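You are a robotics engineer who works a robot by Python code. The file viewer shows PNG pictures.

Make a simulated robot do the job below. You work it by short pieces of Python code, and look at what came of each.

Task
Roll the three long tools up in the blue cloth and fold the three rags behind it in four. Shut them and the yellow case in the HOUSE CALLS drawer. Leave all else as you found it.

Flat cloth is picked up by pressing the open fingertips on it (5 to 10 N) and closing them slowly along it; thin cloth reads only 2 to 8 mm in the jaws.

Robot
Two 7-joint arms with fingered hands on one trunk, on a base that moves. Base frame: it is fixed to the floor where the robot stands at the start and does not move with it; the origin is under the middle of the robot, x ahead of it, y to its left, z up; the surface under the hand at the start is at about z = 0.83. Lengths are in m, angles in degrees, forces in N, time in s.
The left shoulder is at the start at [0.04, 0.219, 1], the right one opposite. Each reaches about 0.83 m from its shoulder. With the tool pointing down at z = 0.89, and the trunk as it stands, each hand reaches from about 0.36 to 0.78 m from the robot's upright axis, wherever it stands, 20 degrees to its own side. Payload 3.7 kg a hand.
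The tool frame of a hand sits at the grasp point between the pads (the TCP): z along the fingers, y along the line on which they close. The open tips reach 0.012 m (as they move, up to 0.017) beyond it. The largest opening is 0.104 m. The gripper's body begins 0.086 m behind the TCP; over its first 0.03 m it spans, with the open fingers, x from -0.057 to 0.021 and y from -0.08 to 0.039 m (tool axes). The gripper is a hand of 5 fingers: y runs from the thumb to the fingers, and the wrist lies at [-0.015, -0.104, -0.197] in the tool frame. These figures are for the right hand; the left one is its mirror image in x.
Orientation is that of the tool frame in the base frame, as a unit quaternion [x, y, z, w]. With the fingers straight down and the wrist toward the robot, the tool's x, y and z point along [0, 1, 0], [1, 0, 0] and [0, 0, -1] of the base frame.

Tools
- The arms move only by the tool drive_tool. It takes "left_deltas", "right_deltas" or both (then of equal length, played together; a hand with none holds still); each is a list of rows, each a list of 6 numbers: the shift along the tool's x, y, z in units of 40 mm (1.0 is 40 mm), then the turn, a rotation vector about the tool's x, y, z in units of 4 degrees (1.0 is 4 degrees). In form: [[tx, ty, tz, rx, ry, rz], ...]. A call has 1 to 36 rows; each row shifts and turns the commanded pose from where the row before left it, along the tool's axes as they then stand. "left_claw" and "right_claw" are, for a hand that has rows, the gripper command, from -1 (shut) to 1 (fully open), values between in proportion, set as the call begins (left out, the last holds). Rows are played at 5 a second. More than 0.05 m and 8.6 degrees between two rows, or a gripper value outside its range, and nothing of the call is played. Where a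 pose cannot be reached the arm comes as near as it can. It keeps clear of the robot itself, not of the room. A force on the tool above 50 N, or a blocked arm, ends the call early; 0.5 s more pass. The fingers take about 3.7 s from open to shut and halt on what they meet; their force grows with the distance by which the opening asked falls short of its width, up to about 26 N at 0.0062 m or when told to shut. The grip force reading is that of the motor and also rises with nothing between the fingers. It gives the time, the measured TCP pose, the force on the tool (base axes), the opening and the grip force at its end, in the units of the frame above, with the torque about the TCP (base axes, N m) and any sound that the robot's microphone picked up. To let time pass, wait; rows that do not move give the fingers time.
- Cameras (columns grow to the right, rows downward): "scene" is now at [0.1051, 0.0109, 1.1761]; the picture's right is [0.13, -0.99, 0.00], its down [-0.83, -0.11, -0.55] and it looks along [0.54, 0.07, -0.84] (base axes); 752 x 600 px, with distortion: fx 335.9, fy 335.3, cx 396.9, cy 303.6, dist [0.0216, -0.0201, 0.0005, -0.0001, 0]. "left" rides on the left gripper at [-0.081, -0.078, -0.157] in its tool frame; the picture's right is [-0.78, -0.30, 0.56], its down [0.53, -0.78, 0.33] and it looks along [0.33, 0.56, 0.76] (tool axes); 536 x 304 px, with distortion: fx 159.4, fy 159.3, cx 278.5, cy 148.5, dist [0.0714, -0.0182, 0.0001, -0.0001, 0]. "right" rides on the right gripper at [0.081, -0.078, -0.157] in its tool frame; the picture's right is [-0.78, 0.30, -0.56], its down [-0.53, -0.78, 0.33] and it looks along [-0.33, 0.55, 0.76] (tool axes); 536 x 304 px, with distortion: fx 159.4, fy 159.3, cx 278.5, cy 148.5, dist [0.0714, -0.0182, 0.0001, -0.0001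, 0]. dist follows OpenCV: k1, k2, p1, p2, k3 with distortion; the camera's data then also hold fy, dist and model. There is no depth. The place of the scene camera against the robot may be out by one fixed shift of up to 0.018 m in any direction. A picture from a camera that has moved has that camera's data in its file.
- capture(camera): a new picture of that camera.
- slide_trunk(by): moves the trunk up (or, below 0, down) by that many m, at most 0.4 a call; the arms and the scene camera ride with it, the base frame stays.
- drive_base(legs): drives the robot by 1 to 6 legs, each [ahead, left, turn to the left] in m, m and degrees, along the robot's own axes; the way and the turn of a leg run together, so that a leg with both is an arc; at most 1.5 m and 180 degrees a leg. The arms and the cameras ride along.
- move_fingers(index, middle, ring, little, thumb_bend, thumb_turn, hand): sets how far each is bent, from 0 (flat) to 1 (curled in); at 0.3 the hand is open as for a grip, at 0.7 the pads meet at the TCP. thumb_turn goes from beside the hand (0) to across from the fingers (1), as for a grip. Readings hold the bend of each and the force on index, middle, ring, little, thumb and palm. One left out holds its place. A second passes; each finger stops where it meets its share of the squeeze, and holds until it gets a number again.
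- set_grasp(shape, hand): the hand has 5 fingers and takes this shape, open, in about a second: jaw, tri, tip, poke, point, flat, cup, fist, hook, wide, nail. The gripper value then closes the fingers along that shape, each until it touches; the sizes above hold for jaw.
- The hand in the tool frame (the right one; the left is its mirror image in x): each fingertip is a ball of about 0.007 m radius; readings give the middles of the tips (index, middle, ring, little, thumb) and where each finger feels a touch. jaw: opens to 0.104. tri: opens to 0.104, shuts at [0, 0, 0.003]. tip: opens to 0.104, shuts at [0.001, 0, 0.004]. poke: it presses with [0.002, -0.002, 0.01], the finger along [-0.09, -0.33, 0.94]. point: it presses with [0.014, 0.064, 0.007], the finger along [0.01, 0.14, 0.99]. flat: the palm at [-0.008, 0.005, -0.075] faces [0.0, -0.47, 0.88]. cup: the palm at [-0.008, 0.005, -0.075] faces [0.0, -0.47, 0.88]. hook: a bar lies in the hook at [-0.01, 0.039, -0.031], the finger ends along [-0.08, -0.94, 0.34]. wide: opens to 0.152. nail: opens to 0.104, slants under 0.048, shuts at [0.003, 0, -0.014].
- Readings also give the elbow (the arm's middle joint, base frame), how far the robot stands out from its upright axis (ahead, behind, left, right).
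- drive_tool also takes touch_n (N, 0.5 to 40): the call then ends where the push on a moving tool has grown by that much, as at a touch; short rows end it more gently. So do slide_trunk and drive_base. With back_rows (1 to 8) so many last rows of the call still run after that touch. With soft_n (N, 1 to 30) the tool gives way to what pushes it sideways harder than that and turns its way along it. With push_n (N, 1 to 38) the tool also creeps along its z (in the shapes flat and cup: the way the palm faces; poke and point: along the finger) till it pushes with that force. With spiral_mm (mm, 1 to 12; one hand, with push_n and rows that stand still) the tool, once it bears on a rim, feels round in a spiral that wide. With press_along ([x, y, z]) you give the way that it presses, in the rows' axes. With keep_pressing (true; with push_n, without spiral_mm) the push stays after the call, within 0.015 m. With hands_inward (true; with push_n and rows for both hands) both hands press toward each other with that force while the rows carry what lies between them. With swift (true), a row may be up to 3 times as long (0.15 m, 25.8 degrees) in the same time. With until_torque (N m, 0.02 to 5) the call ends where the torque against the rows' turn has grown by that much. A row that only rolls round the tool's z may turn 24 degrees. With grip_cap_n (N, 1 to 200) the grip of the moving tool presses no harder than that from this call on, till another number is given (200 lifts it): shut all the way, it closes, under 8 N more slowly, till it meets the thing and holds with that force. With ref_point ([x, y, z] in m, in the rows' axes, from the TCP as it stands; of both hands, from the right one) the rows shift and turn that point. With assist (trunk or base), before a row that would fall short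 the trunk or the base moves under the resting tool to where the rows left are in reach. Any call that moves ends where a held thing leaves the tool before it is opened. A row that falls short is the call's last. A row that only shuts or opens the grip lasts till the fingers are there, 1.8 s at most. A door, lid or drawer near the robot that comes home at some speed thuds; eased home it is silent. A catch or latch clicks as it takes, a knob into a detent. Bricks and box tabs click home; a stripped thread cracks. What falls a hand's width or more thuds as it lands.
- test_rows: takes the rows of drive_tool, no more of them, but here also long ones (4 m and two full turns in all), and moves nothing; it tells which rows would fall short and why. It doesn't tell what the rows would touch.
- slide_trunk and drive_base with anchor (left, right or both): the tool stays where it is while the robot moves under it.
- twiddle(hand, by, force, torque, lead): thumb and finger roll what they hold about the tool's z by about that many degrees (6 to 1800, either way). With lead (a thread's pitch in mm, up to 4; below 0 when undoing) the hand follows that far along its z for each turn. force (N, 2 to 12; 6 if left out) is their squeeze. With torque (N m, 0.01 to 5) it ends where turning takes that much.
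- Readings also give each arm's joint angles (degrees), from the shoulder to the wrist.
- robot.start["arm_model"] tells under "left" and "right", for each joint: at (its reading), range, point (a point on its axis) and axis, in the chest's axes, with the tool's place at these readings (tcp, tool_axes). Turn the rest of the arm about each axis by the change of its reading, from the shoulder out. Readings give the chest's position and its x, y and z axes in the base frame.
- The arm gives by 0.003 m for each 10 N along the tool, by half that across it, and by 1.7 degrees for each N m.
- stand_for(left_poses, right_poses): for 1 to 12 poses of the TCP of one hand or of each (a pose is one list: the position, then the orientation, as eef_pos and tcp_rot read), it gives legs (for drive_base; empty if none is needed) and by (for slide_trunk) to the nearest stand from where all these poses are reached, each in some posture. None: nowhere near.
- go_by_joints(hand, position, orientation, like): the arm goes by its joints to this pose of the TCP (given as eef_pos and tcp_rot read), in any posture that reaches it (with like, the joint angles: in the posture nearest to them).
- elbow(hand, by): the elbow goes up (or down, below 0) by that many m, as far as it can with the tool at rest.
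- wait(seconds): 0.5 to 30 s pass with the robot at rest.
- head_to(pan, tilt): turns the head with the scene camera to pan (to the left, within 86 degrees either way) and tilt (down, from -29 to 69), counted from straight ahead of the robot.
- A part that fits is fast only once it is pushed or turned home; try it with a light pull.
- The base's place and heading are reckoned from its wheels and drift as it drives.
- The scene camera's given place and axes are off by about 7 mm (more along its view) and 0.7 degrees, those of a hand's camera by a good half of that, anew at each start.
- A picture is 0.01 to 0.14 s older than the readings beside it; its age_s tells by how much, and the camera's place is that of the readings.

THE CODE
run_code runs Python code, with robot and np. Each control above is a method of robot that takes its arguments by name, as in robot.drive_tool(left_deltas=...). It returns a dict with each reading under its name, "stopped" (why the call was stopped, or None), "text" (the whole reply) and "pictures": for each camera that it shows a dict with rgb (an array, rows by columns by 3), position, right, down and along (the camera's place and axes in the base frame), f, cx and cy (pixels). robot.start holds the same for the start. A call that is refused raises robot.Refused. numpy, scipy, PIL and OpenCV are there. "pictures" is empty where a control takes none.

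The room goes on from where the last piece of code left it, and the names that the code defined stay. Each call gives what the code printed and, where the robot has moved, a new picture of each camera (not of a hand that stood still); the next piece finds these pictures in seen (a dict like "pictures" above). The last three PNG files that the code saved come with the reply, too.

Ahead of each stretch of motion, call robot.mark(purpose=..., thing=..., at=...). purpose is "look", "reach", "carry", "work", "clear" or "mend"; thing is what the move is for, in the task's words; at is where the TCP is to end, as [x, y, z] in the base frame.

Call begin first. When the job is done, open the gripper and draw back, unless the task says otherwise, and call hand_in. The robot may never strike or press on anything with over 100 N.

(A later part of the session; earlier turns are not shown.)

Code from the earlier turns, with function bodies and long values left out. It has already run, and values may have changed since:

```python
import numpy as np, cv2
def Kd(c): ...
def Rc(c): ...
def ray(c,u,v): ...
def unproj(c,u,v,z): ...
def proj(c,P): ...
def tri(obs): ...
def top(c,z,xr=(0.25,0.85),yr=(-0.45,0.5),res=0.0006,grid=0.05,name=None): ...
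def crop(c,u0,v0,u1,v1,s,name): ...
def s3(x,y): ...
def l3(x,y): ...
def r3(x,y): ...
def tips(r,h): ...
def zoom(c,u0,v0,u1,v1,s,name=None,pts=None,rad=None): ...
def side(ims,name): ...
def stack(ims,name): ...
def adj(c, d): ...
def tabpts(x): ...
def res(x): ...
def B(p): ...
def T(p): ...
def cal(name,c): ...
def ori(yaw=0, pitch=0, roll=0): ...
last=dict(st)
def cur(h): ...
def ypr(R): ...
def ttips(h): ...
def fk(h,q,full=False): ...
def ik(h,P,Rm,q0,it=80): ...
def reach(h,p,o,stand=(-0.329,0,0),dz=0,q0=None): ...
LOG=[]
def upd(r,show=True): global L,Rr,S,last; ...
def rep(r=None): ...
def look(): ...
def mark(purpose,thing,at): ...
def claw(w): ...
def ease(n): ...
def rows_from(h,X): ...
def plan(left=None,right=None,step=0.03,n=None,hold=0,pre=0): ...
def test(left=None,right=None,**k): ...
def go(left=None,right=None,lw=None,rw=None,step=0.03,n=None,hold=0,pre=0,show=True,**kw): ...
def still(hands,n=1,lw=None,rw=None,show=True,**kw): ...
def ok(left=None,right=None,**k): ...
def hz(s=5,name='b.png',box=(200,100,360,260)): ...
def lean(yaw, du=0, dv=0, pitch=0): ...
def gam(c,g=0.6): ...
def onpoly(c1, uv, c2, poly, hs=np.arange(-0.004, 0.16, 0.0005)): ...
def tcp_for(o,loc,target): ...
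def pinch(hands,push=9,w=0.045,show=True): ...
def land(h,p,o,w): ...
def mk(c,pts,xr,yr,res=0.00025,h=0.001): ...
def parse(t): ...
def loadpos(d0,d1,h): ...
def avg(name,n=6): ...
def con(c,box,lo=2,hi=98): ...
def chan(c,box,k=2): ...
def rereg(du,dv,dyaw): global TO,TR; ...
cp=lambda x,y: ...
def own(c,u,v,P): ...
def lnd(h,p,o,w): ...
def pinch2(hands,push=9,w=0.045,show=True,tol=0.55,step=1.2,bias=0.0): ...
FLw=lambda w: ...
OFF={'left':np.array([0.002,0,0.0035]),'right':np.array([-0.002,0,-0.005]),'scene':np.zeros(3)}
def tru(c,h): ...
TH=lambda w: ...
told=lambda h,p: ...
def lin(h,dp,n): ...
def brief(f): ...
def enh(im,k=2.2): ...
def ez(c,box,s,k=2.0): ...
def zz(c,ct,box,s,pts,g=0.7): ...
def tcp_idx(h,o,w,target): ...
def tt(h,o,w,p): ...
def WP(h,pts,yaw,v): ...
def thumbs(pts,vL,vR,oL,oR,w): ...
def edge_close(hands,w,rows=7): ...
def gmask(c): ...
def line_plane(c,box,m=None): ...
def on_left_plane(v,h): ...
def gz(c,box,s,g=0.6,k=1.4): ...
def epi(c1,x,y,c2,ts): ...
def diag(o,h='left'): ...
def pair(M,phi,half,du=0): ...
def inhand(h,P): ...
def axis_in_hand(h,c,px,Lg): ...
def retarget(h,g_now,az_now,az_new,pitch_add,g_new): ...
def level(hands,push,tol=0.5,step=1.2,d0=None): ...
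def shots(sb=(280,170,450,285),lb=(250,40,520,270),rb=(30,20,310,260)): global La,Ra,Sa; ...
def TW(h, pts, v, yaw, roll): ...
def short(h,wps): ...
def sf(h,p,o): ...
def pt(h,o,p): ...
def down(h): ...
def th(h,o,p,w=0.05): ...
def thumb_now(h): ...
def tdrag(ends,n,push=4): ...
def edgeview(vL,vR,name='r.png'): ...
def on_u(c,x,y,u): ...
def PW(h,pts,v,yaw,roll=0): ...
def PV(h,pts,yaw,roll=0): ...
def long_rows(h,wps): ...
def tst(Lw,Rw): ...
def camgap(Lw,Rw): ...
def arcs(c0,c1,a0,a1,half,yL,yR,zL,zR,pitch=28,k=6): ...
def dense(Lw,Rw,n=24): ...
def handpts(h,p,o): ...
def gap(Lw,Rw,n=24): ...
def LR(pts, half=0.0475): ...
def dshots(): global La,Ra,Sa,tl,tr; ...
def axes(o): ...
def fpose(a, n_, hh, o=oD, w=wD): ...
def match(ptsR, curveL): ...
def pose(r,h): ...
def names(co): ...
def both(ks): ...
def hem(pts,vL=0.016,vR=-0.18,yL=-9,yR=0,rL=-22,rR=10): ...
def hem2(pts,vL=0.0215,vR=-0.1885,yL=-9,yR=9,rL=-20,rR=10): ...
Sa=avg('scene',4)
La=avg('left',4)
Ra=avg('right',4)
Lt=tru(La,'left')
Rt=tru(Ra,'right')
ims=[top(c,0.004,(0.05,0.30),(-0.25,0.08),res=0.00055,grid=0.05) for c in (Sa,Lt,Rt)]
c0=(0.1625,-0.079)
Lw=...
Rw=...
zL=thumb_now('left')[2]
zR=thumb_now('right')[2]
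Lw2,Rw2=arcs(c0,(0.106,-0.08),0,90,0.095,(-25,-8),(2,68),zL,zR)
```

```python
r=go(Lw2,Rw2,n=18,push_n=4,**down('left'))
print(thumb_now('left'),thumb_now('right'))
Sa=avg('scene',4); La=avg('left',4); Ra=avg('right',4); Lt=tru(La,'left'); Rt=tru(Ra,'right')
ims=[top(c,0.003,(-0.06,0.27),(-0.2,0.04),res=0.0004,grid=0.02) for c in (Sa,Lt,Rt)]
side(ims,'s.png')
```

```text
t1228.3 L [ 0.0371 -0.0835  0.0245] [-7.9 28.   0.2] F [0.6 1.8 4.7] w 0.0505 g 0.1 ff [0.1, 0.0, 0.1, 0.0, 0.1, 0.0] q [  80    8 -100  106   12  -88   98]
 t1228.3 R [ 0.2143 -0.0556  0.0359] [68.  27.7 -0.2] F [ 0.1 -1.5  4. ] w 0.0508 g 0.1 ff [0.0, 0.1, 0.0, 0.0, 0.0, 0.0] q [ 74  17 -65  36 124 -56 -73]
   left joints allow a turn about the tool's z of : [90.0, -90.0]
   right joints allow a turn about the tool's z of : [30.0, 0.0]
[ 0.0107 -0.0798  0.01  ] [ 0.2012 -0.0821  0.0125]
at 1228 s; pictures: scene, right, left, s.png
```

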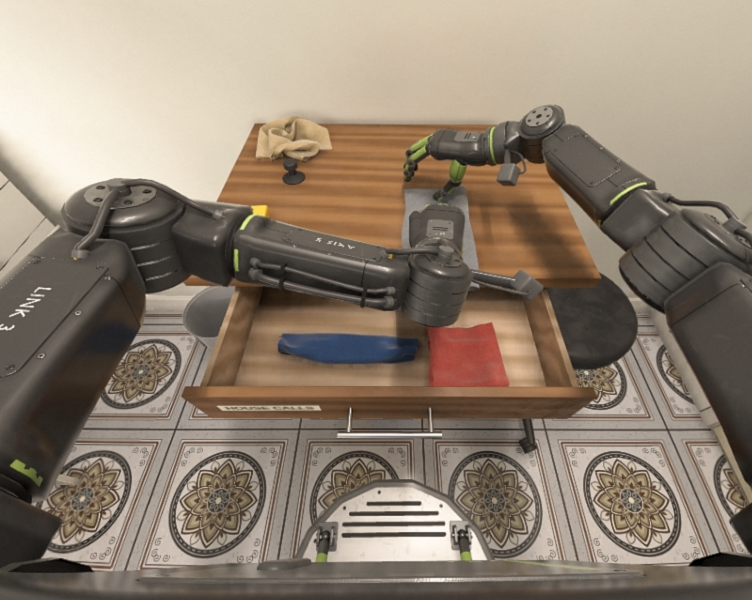

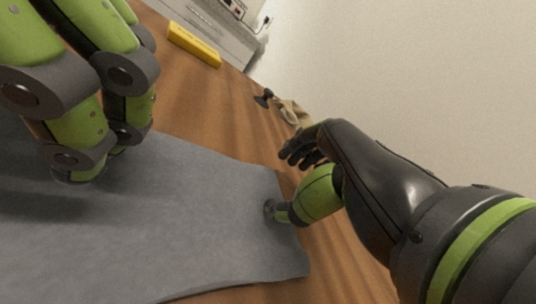

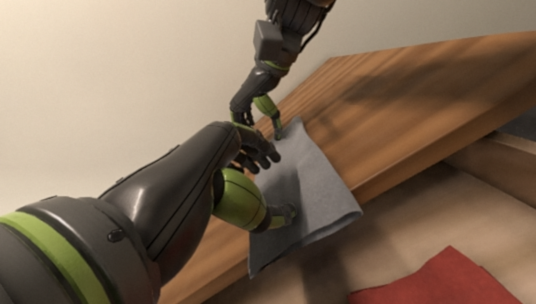

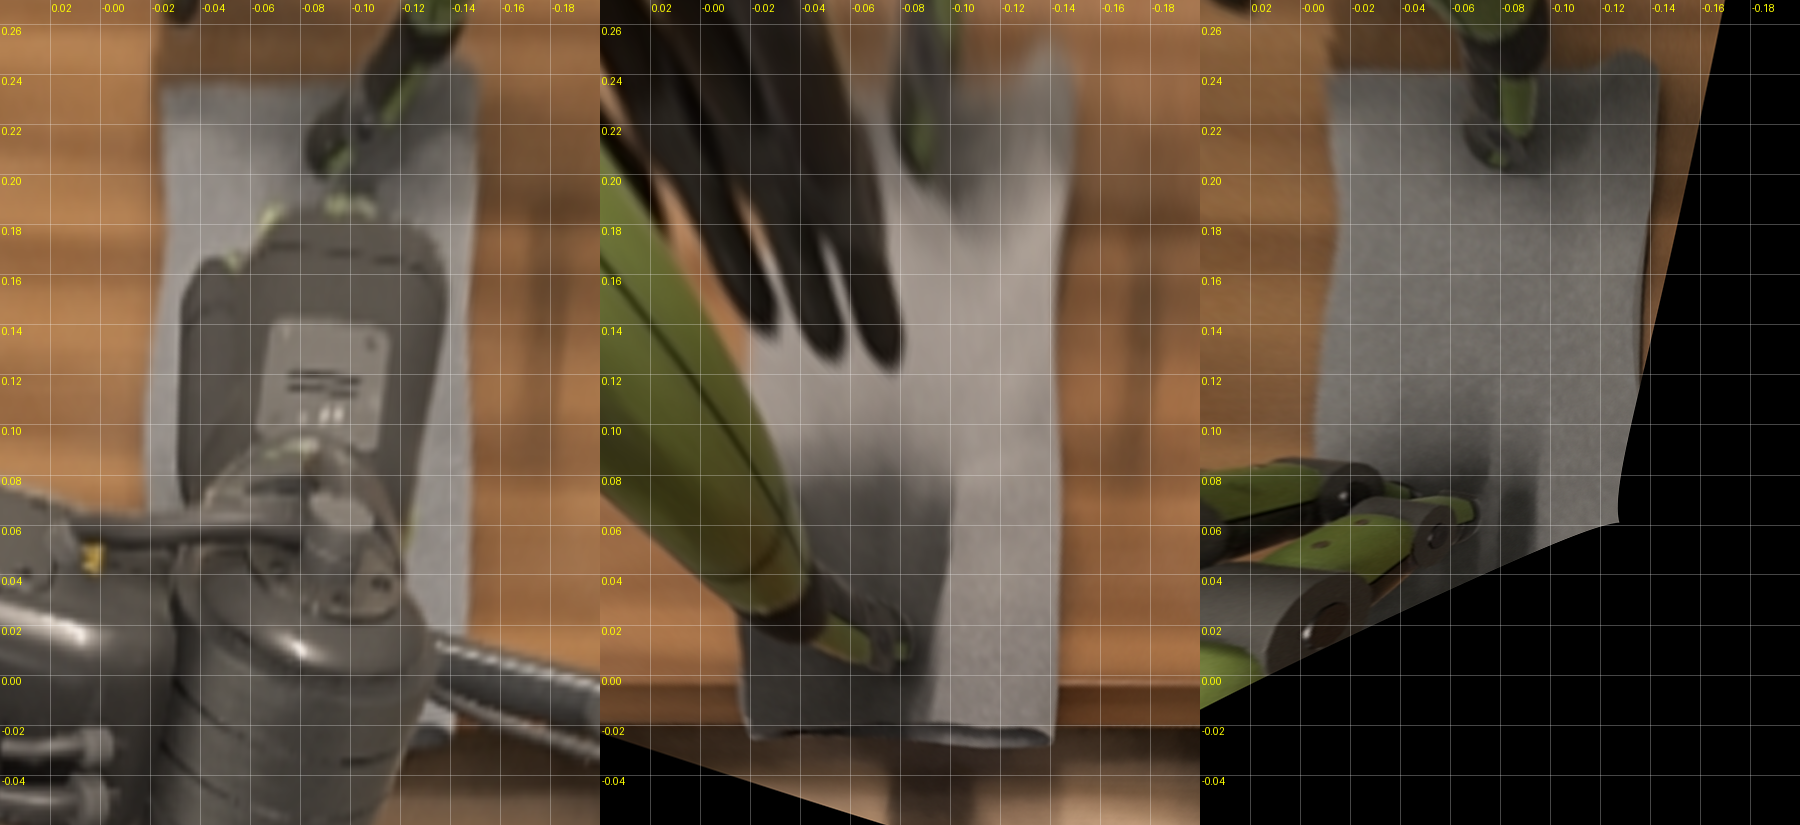

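```python
w=0.045; oL=(-27,46,0); oR=(27,46,0); vL=-0.03; vR=-0.131
Lw=[th('left',(-10,29,0),(0.009,-0.077,0.024),w=w),th('left',(-20,35,0),(-0.008,-0.045,0.028),w=w),th('left',(-26,41,0),(-0.028,vL,0.022),w=w),th('left',oL,(-0.041,vL,0.003),w=w),th('left',oL,(-0.036,vL,-0.021),w=w)]
Rw=[th('right',(64,28,0),(0.197,-0.088,0.03),w=w),th('right',(48,32,0),(0.11,-0.15,0.045),w=w),th('right',(32,39,0),(-0.005,-0.15,0.032),w=w),th('right',oR,(-0.041,vR-0.004,0.006),w=w),th('right',oR,(-0.036,vR,-0.021),w=w)]
print(gap(Lw,Rw)); print(tst(Lw,Rw)); print(camgap(Lw,Rw))
```

```text
[0.056 0.058 0.058 0.061 0.067 0.076 0.085 0.094 0.097 0.095 0.091 0.086 0.081 0.076 0.071 0.067 0.064 0.062 0.055 0.048 0.043 0.04  0.038 0.037]
ok
[0.201, 0.174, 0.12, 0.096, 0.092]
at 1228 s; pictures: scene
```

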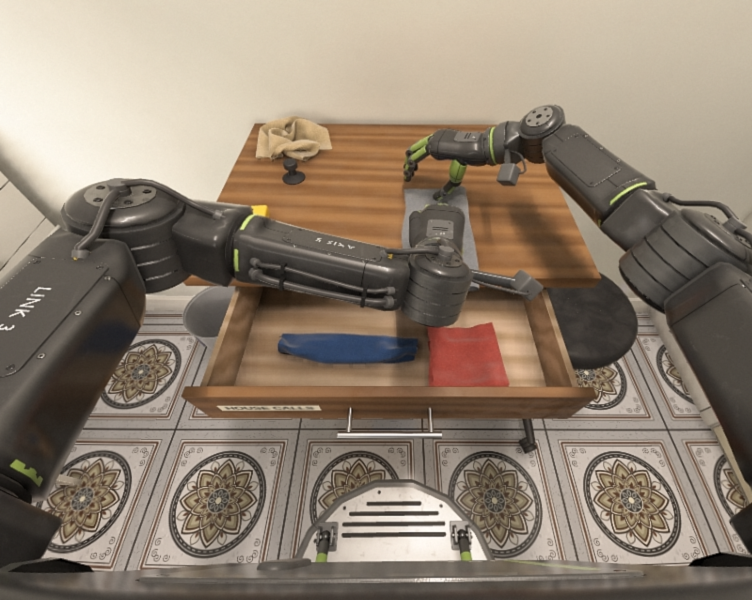

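```python
Lw=[th('left',(-10,29,0),(0.009,-0.077,0.024),w=w),th('left',(-18,33,0),(0.0,-0.05,0.03),w=w),th('left',(-24,38,0),(-0.015,-0.035,0.029),w=w),th('left',(-26,42,0),(-0.032,vL,0.021),w=w),th('left',oL,(-0.041,vL,0.002),w=w),th('left',oL,(-0.036,vL,-0.021),w=w)]
Rw=[th('right',(64,28,0),(0.197,-0.088,0.03),w=w),th('right',(48,32,0),(0.11,-0.15,0.045),w=w),th('right',(34,38,0),(0.01,-0.15,0.036),w=w),th('right',(29,43,0),(-0.031,vR-0.008,0.025),w=w),th('right',oR,(-0.042,vR-0.002,0.003),w=w),th('right',oR,(-0.036,vR,-0.021),w=w)]
print(gap(Lw,Rw).min(),tst(Lw,Rw))
mark('reach','gray rag',(0.008,-0.04,0.021))
r=go(Lw,Rw,lw=w,rw=w,step=0.025)
Sa=avg('scene',4); La=avg('left',4); Ra=avg('right',4); Lt=tru(La,'left'); Rt=tru(Ra,'right')
side([gz(La,(250,100,400,230),6,g=0.6,k=1.4),gz(Ra,(160,100,310,230),6,g=0.6,k=1.4)],'s.png')
top(Sa,0.002,(-0.06,0.27),(-0.22,0.06),res=0.0004,grid=0.02,name='r.png')
```

```text
0.037 ok
 t1232.0 L [-0.0222 -0.0388 -0.0021] [-26.9  45.9  -0.2] F [-0.   0.7  0.4] w 0.0448 g 0.0 ff [0.0, 0.0, 0.1, 0.0, 0.0, 0.0] q [  72   26 -116  122  -30  -76  107]
 t1232.0 R [-0.0179 -0.1221  0.0052] [27.1 46.   0.5] F [-0.3 -0.5  0. ] w 0.0443 g 0.1 ff [0.1, 0.1, 0.0, 0.1, 0.0, 0.1] q [  6  51 -38 130 -21 -29  64]
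   left joints allow a turn about the tool's z of : [210.0, -100.0]
   right joints allow a turn about the tool's z of : [90.0, -290.0]
at 1232 s; pictures: scene, right, left, s.png, r.png
```

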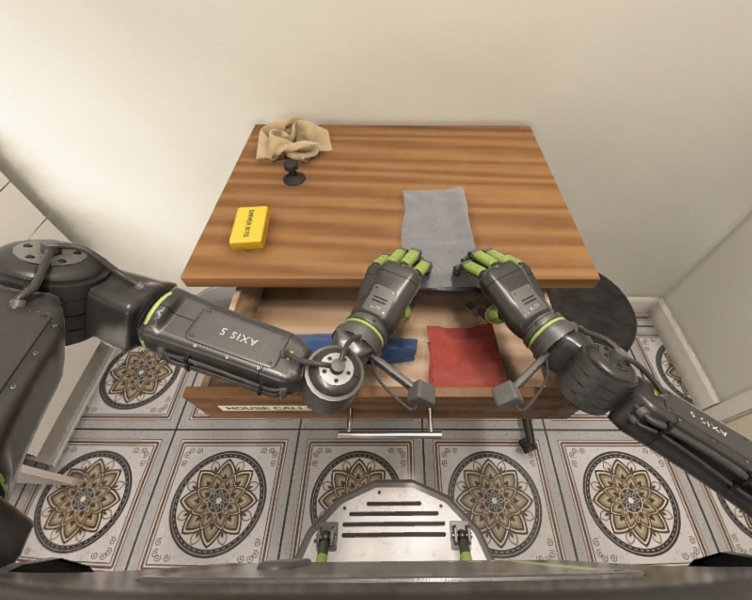

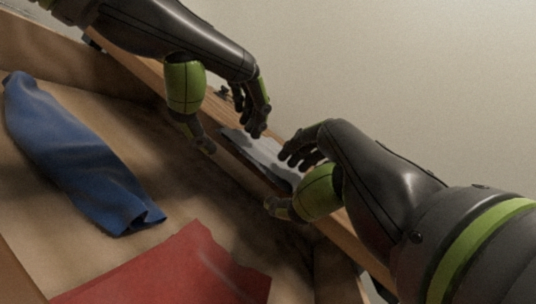

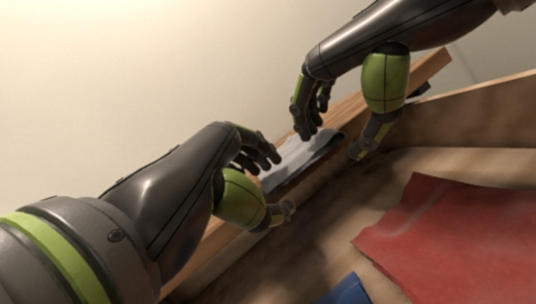

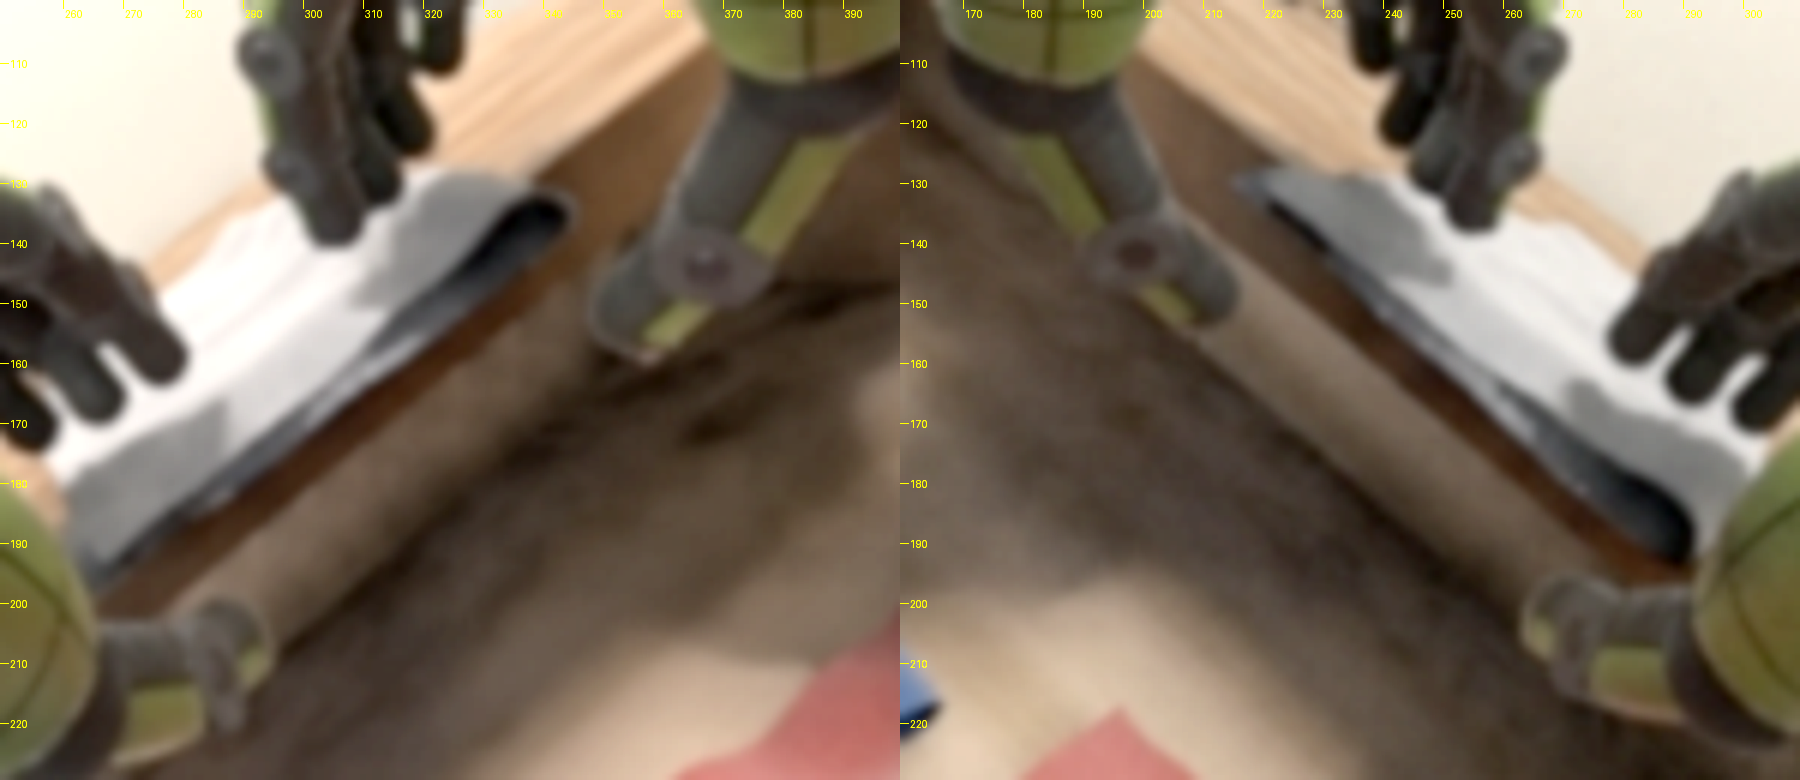

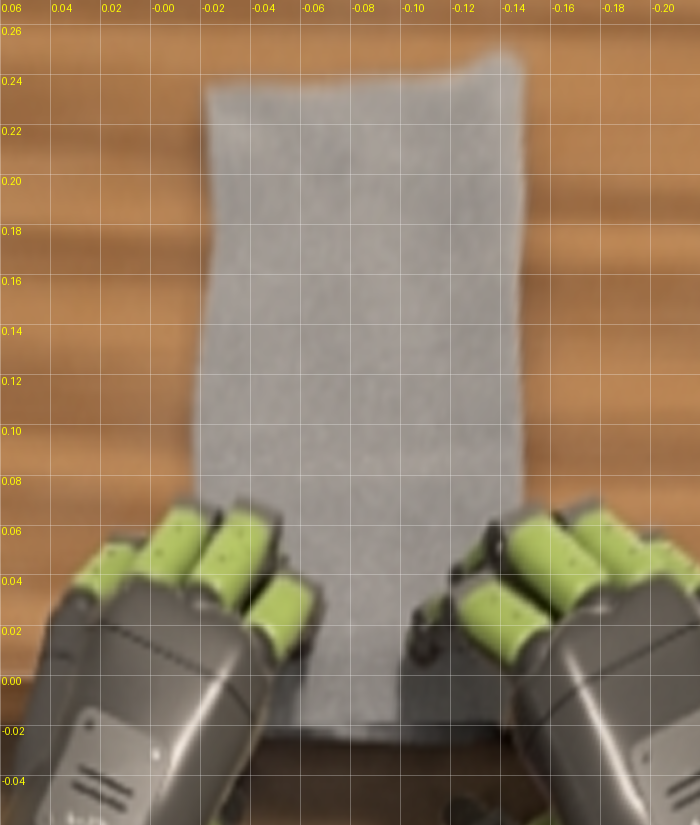

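```python
Lw,Rw=thumbs([(-0.02,-0.025),(-0.0115,-0.018),(-0.0105,-0.005),(-0.0105,0.002)],vL,vR,oL,oR,w)
r=go(Lw,Rw,step=0.01,show=False)
r=edge_close(['left','right'],w,rows=8)
print(T(np.array(last['right_elbow'])),T(np.array(last['left_elbow'])))
La=avg('left',4); Ra=avg('right',4)
side([gz(La,(250,100,400,230),6,g=0.6,k=1.4),gz(Ra,(160,100,310,230),6,g=0.6,k=1.4)],'s.png')
print(cur('left')[0]+OFF['left'],cur('right')[0]+OFF['right'])
print(LR([(-0.064,-0.122,-0.088,11,27,5.5)],half=0.045))
```

```text
t1236.9 L [-0.0065 -0.0331  0.0097] [-26.9  46.3   0. ] F [-2.7  1.   0.8] w 0.0 g 23.2 ff [0.1, 0.0, 0.0, 0.0, 3.2, 0.0] q [  74   28 -114  122  -28  -73  106]
 t1236.9 R [-0.0026 -0.1272  0.0184] [27.1 46.1 -0.1] F [0.  0.3 0.1] w 0.0 g 25.9 ff [0.0, 0.1, 0.1, 0.0, 0.1, 0.1] q [ 11  52 -38 129 -16 -29  63]
   left_mean force : [-0.09, 0.84, 0.79]
   left_touch : [None, None, None, None, [0.0054, -0.0084, 0.0112]]
   right_mean force : [-0.1, -0.31, 0.15]
   left joints allow a turn about the tool's z of : [220.0, -100.0]
   right joints allow a turn about the tool's z of : [100.0, -290.0]
[-0.3756 -0.4623  0.061 ] [-0.1537  0.3524  0.1698]
[-0.0045 -0.0331  0.0132] [-0.0046 -0.1272  0.0134]
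([(array([-0.066 , -0.077 , -0.0915]), (-27, 11, -5.5))], [(array([-0.062, -0.167, -0.083]), (27, 11, 5.5))])
at 1237 s; pictures: scene, right, left, s.png
```

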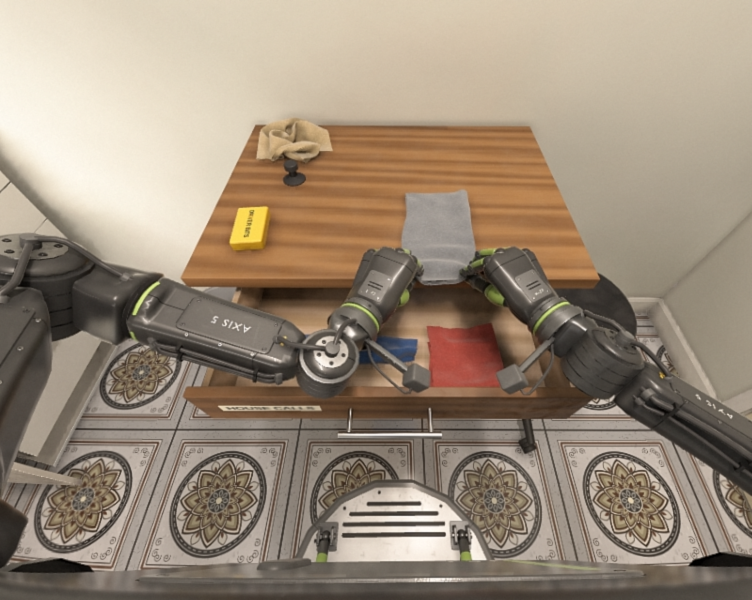

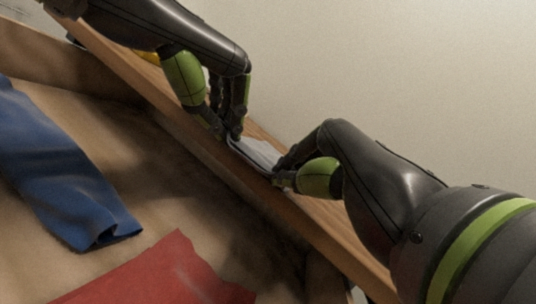

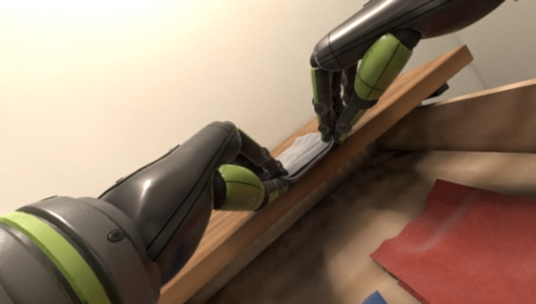

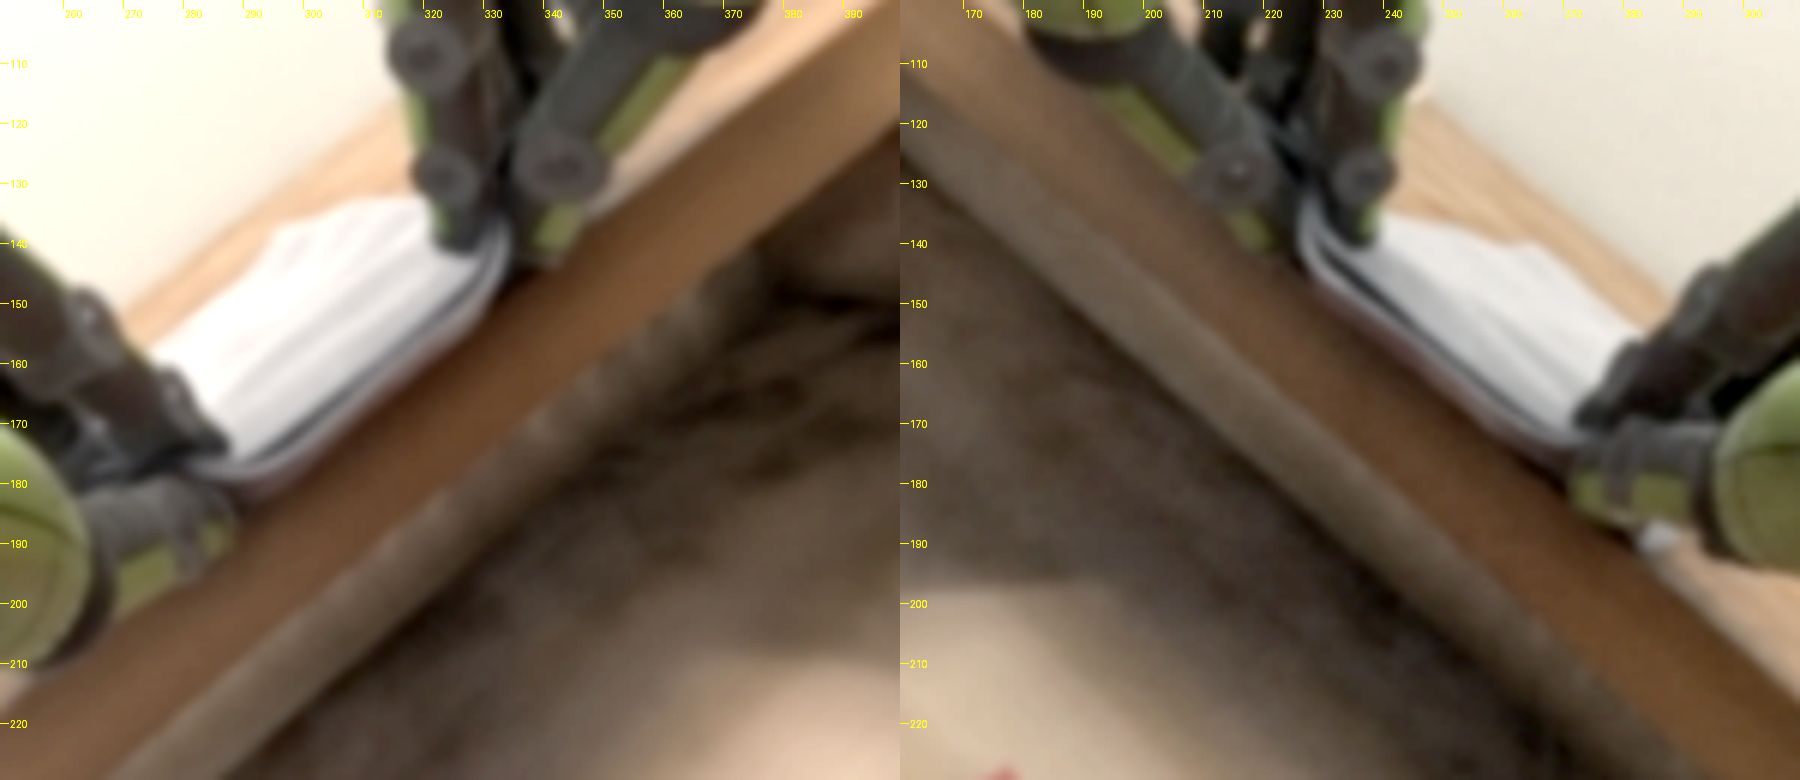

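```python
vc=-0.127
Lw,Rw=LR([(-0.004,-0.081,0.035,43,27,0),(0.004,-0.088,0.085,36,27,1),(0.002,-0.104,0.16,24,27,3),(-0.015,-0.12,0.22,16,27,5),(-0.038,vc,0.25,12,27,6)],half=0.046)
print(gap(Lw,Rw).min(),tst(Lw,Rw))
mark('carry','gray rag',(-0.072,-0.082,-0.08))
r=go(Lw,Rw,step=0.022,hold=1)
print(T(np.array(last['right_elbow'])),T(np.array(last['left_elbow'])))
Sa=avg('scene',4); La=avg('left',4); Ra=avg('right',4)
gz(Sa,(360,100,580,400),4,g=0.8,k=1.3).save('s.png')
```

```text
0.03 ok
 t1242.8 L [-0.0392 -0.0816  0.246 ] [-27.2  11.8  -6. ] F [-0.1  0.3 -0.3] w 0.0 g 11.3 ff [0.0, 0.0, 0.0, 0.0, 0.0, 0.1] q [116  20 -86 111  73 -70  76]
 t1242.8 R [-0.0358 -0.1733  0.2554] [26.6 11.9  6.1] F [ 0.2 -0.1 -0.4] w 0.0 g 25.7 ff [0.1, 0.0, 0.0, 0.1, 0.0, 0.1] q [ 81  57 -41 123  82 -86  38]
   left joints allow a turn about the tool's z of : [180.0, -130.0]
   right joints allow a turn about the tool's z of : [170.0, -190.0]
[-0.2424 -0.4773  0.244 ] [-0.1542  0.3076  0.3931]
at 1243 s; pictures: scene, right, left, s.png
```

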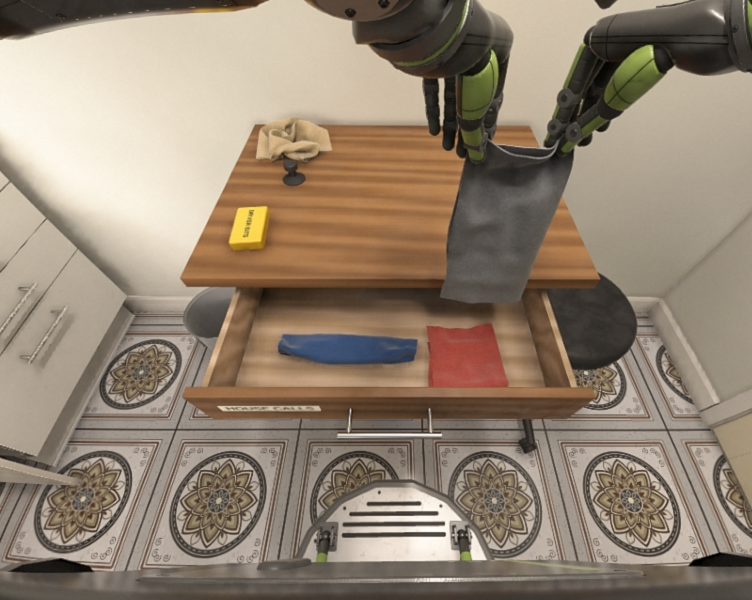

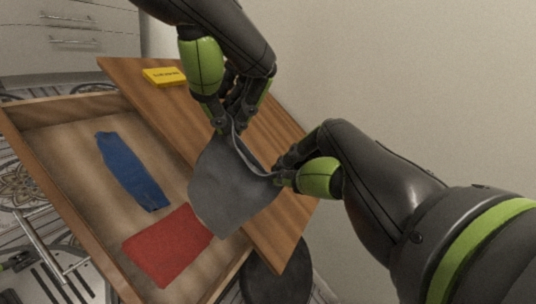

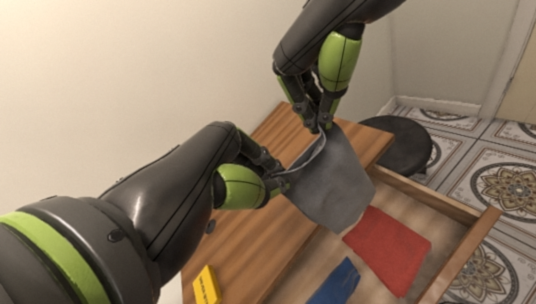

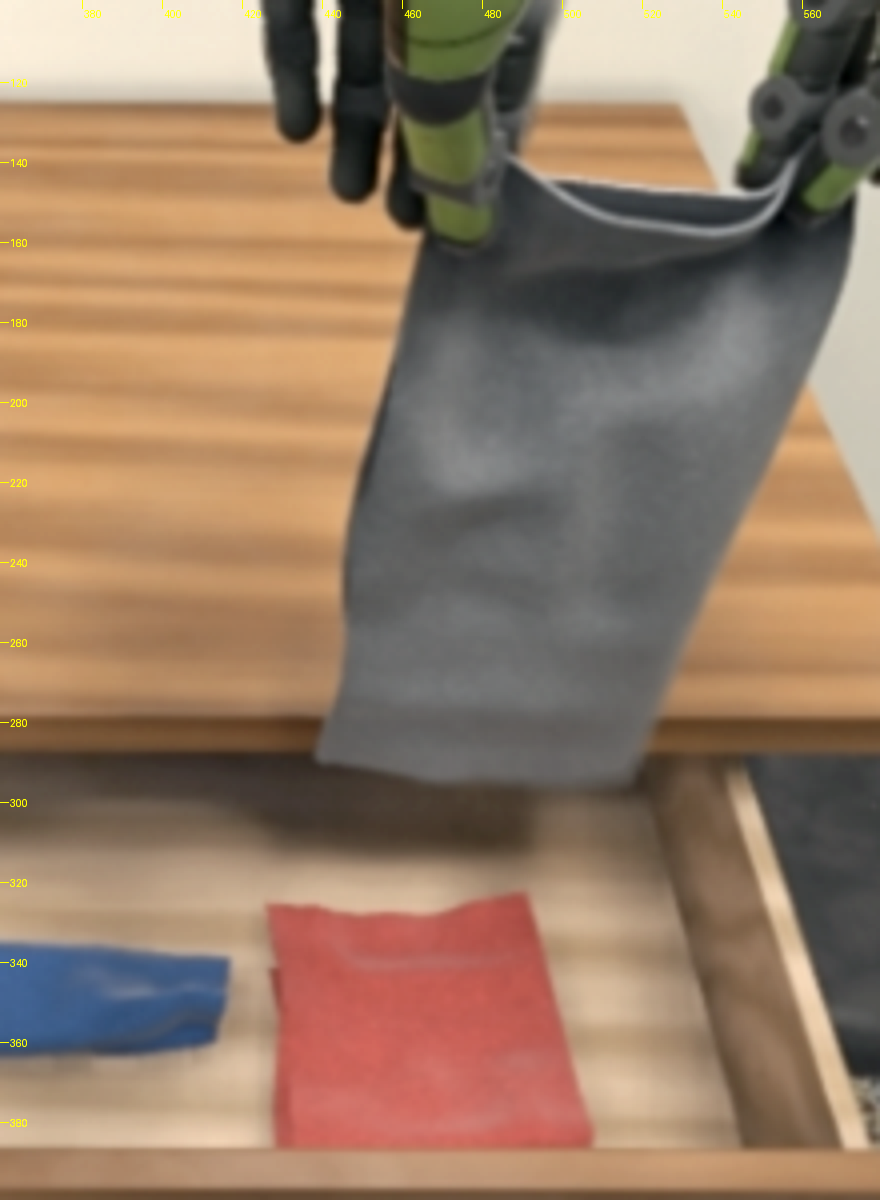

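```python
Lw,Rw=LR([(-0.045,vc,0.215,12,27,6),(-0.038,vc,0.178,12,27,6),(-0.03,vc,0.15,12,27,6)],half=0.046)
print(gap(Lw,Rw).min(),tst(Lw,Rw))
r=go(Lw,Rw,lw=0,rw=0,step=0.016,hold=1)
Sa=avg('scene',4); La=avg('left',4); Ra=avg('right',4); Lt=tru(La,'left'); Rt=tru(Ra,'right')
side([gz(Sa,(400,190,560,400),4,g=0.8,k=1.3),gz(La,(280,130,450,300),4,g=0.7,k=1.3),gz(Ra,(130,130,300,300),3,g=0.7,k=1.3)],'s.png')
print(T(np.array(last['right_elbow'])))
```

```text
0.029 ok
 t1247.2 L [-0.0318 -0.0812  0.1465] [-27.   12.2  -5.9] F [-0.1  0.3  0. ] w 0.0 g 11.3 ff [0.0, 0.0, 0.0, 0.1, 0.1, 0.0] q [107  20 -95 117  56 -66  86]
 t1247.2 R [-0.0279 -0.1733  0.1548] [26.9 11.8  5.9] F [ 0.1 -0.3 -0.2] w 0.0 g 26.1 ff [0.1, 0.1, 0.0, 0.0, 0.0, 0.1] q [ 66  63 -46 129  71 -71  38]
   left joints allow a turn about the tool's z of : [220.0, -110.0]
   right joints allow a turn about the tool's z of : [130.0, -210.0]
[-0.2798 -0.4957  0.2059]
at 1247 s; pictures: scene, right, left, s.png
```

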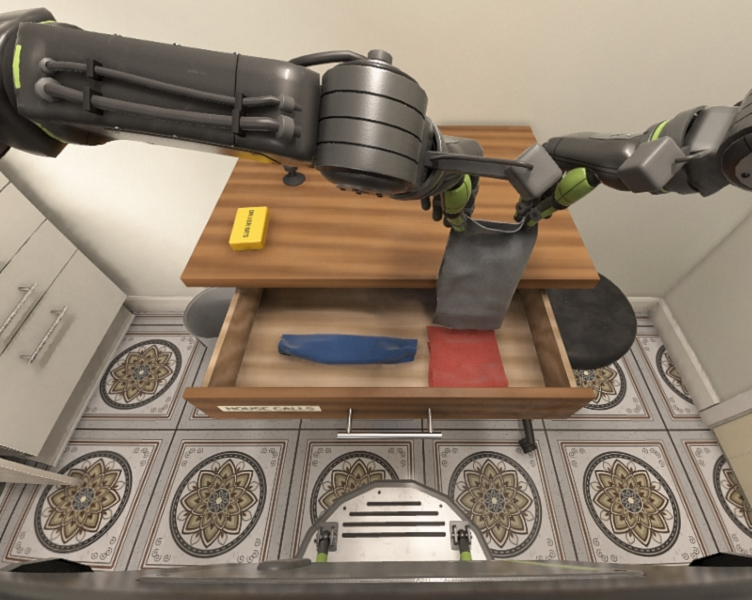

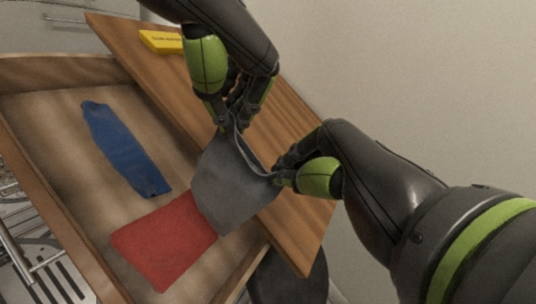

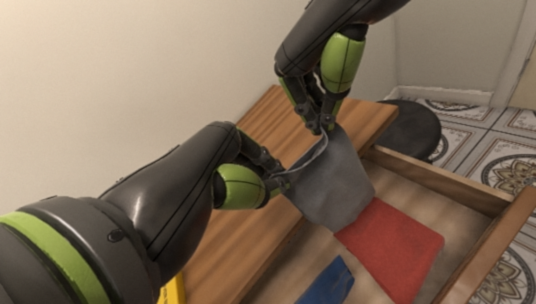

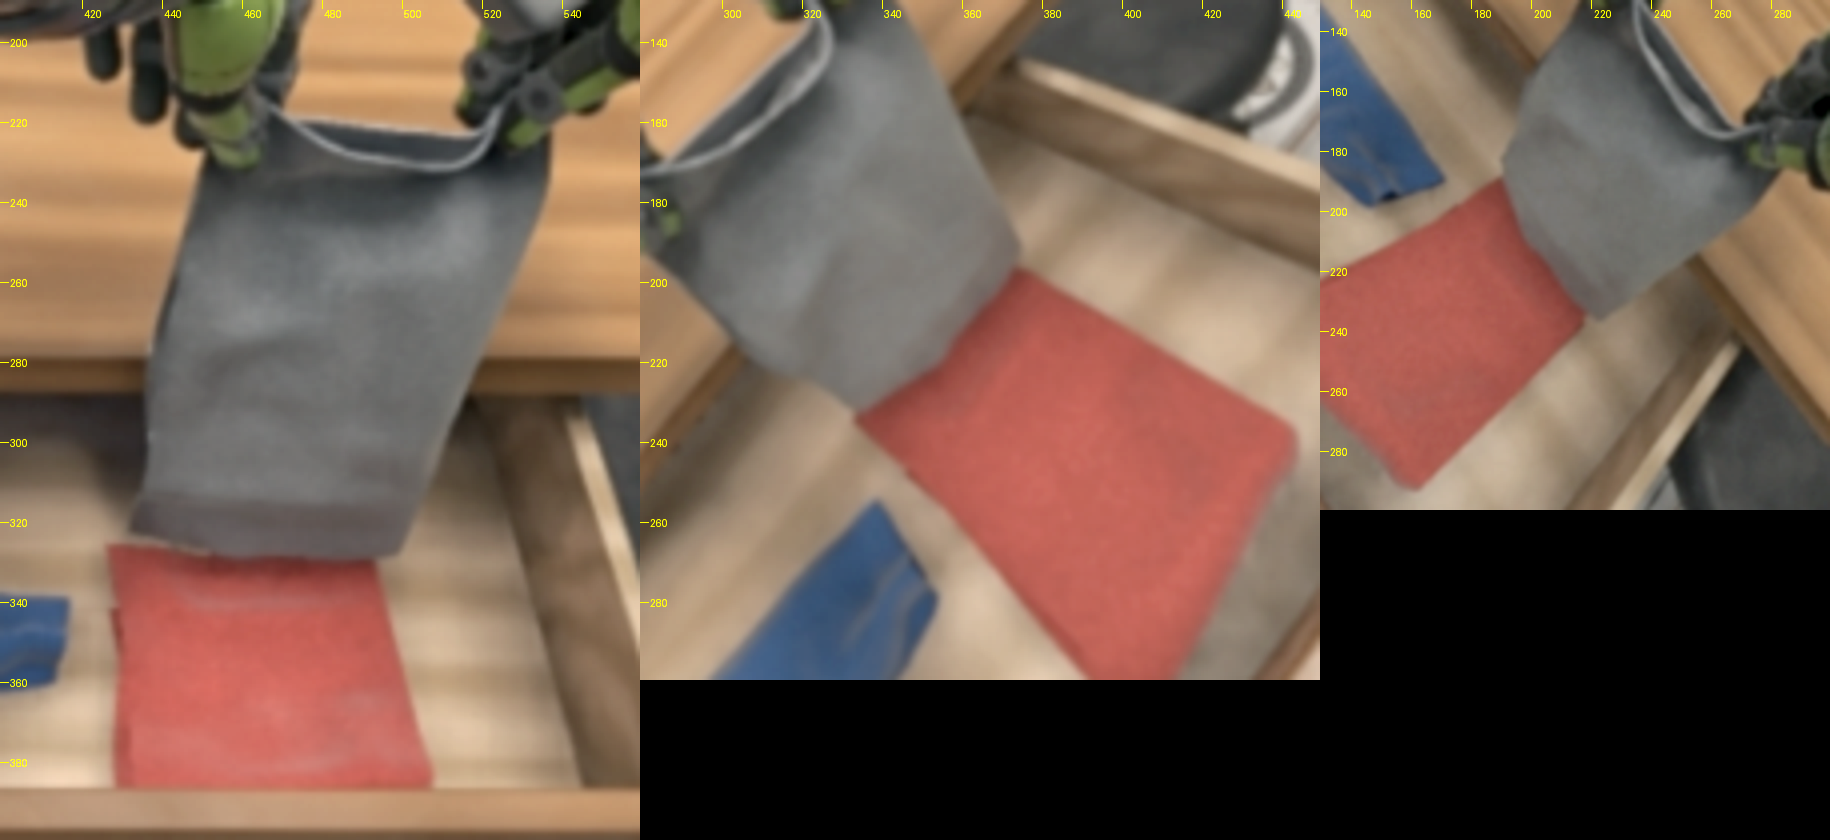

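```python
vc=-0.125
mark('work','gray rag',(-0.072,-0.08,-0.08))
Lw,Rw=LR([(-0.032,vc,0.138,12,27,6),(-0.047,vc,0.123,10,27,6),(-0.097,vc,0.075,2,30,9),(-0.146,vc,0.027,-6,33,10)],half=0.046)
Lw3,Rw3=LR([(-0.127,vc,0.005,-3,32,9.5),(-0.094,vc,-0.024,3,30,8),(-0.076,vc,-0.054,8,28,6.5),(-0.072,vc,-0.078,11,27,5.5)],half=0.046)
print(gap(Lw,Rw).min(),tst(Lw+Lw3,Rw+Rw3))
r=go(Lw,Rw,step=0.016)
print(T(np.array(last['right_elbow'])))
dshots()
```

```text
0.017 ok
 t1250.4 L [-0.1487 -0.0786  0.0238] [-33.1  -5.8 -10.1] F [-0.  -1.1  0.1] w 0.0 g 11.7 ff [0.0, 0.1, 0.0, 0.1, 0.0, 0.0] q [  96   16 -102  125   57  -64   89]
 t1250.4 R [-0.1439 -0.1708  0.031 ] [33.2 -5.8 10.1] F [ 0.5  0.9 -0.2] w 0.0 g 25.9 ff [0.0, 0.0, 0.1, 0.0, 0.0, 0.1] q [ 51  70 -53 140  72 -67  36]
   left joints allow a turn about the tool's z of : [40.0, -120.0]
   right joints allow a turn about the tool's z of : [10.0, -220.0]
[-0.3264 -0.5129  0.1921]
at 1251 s; pictures: scene, right, left, r.png, s.png
```

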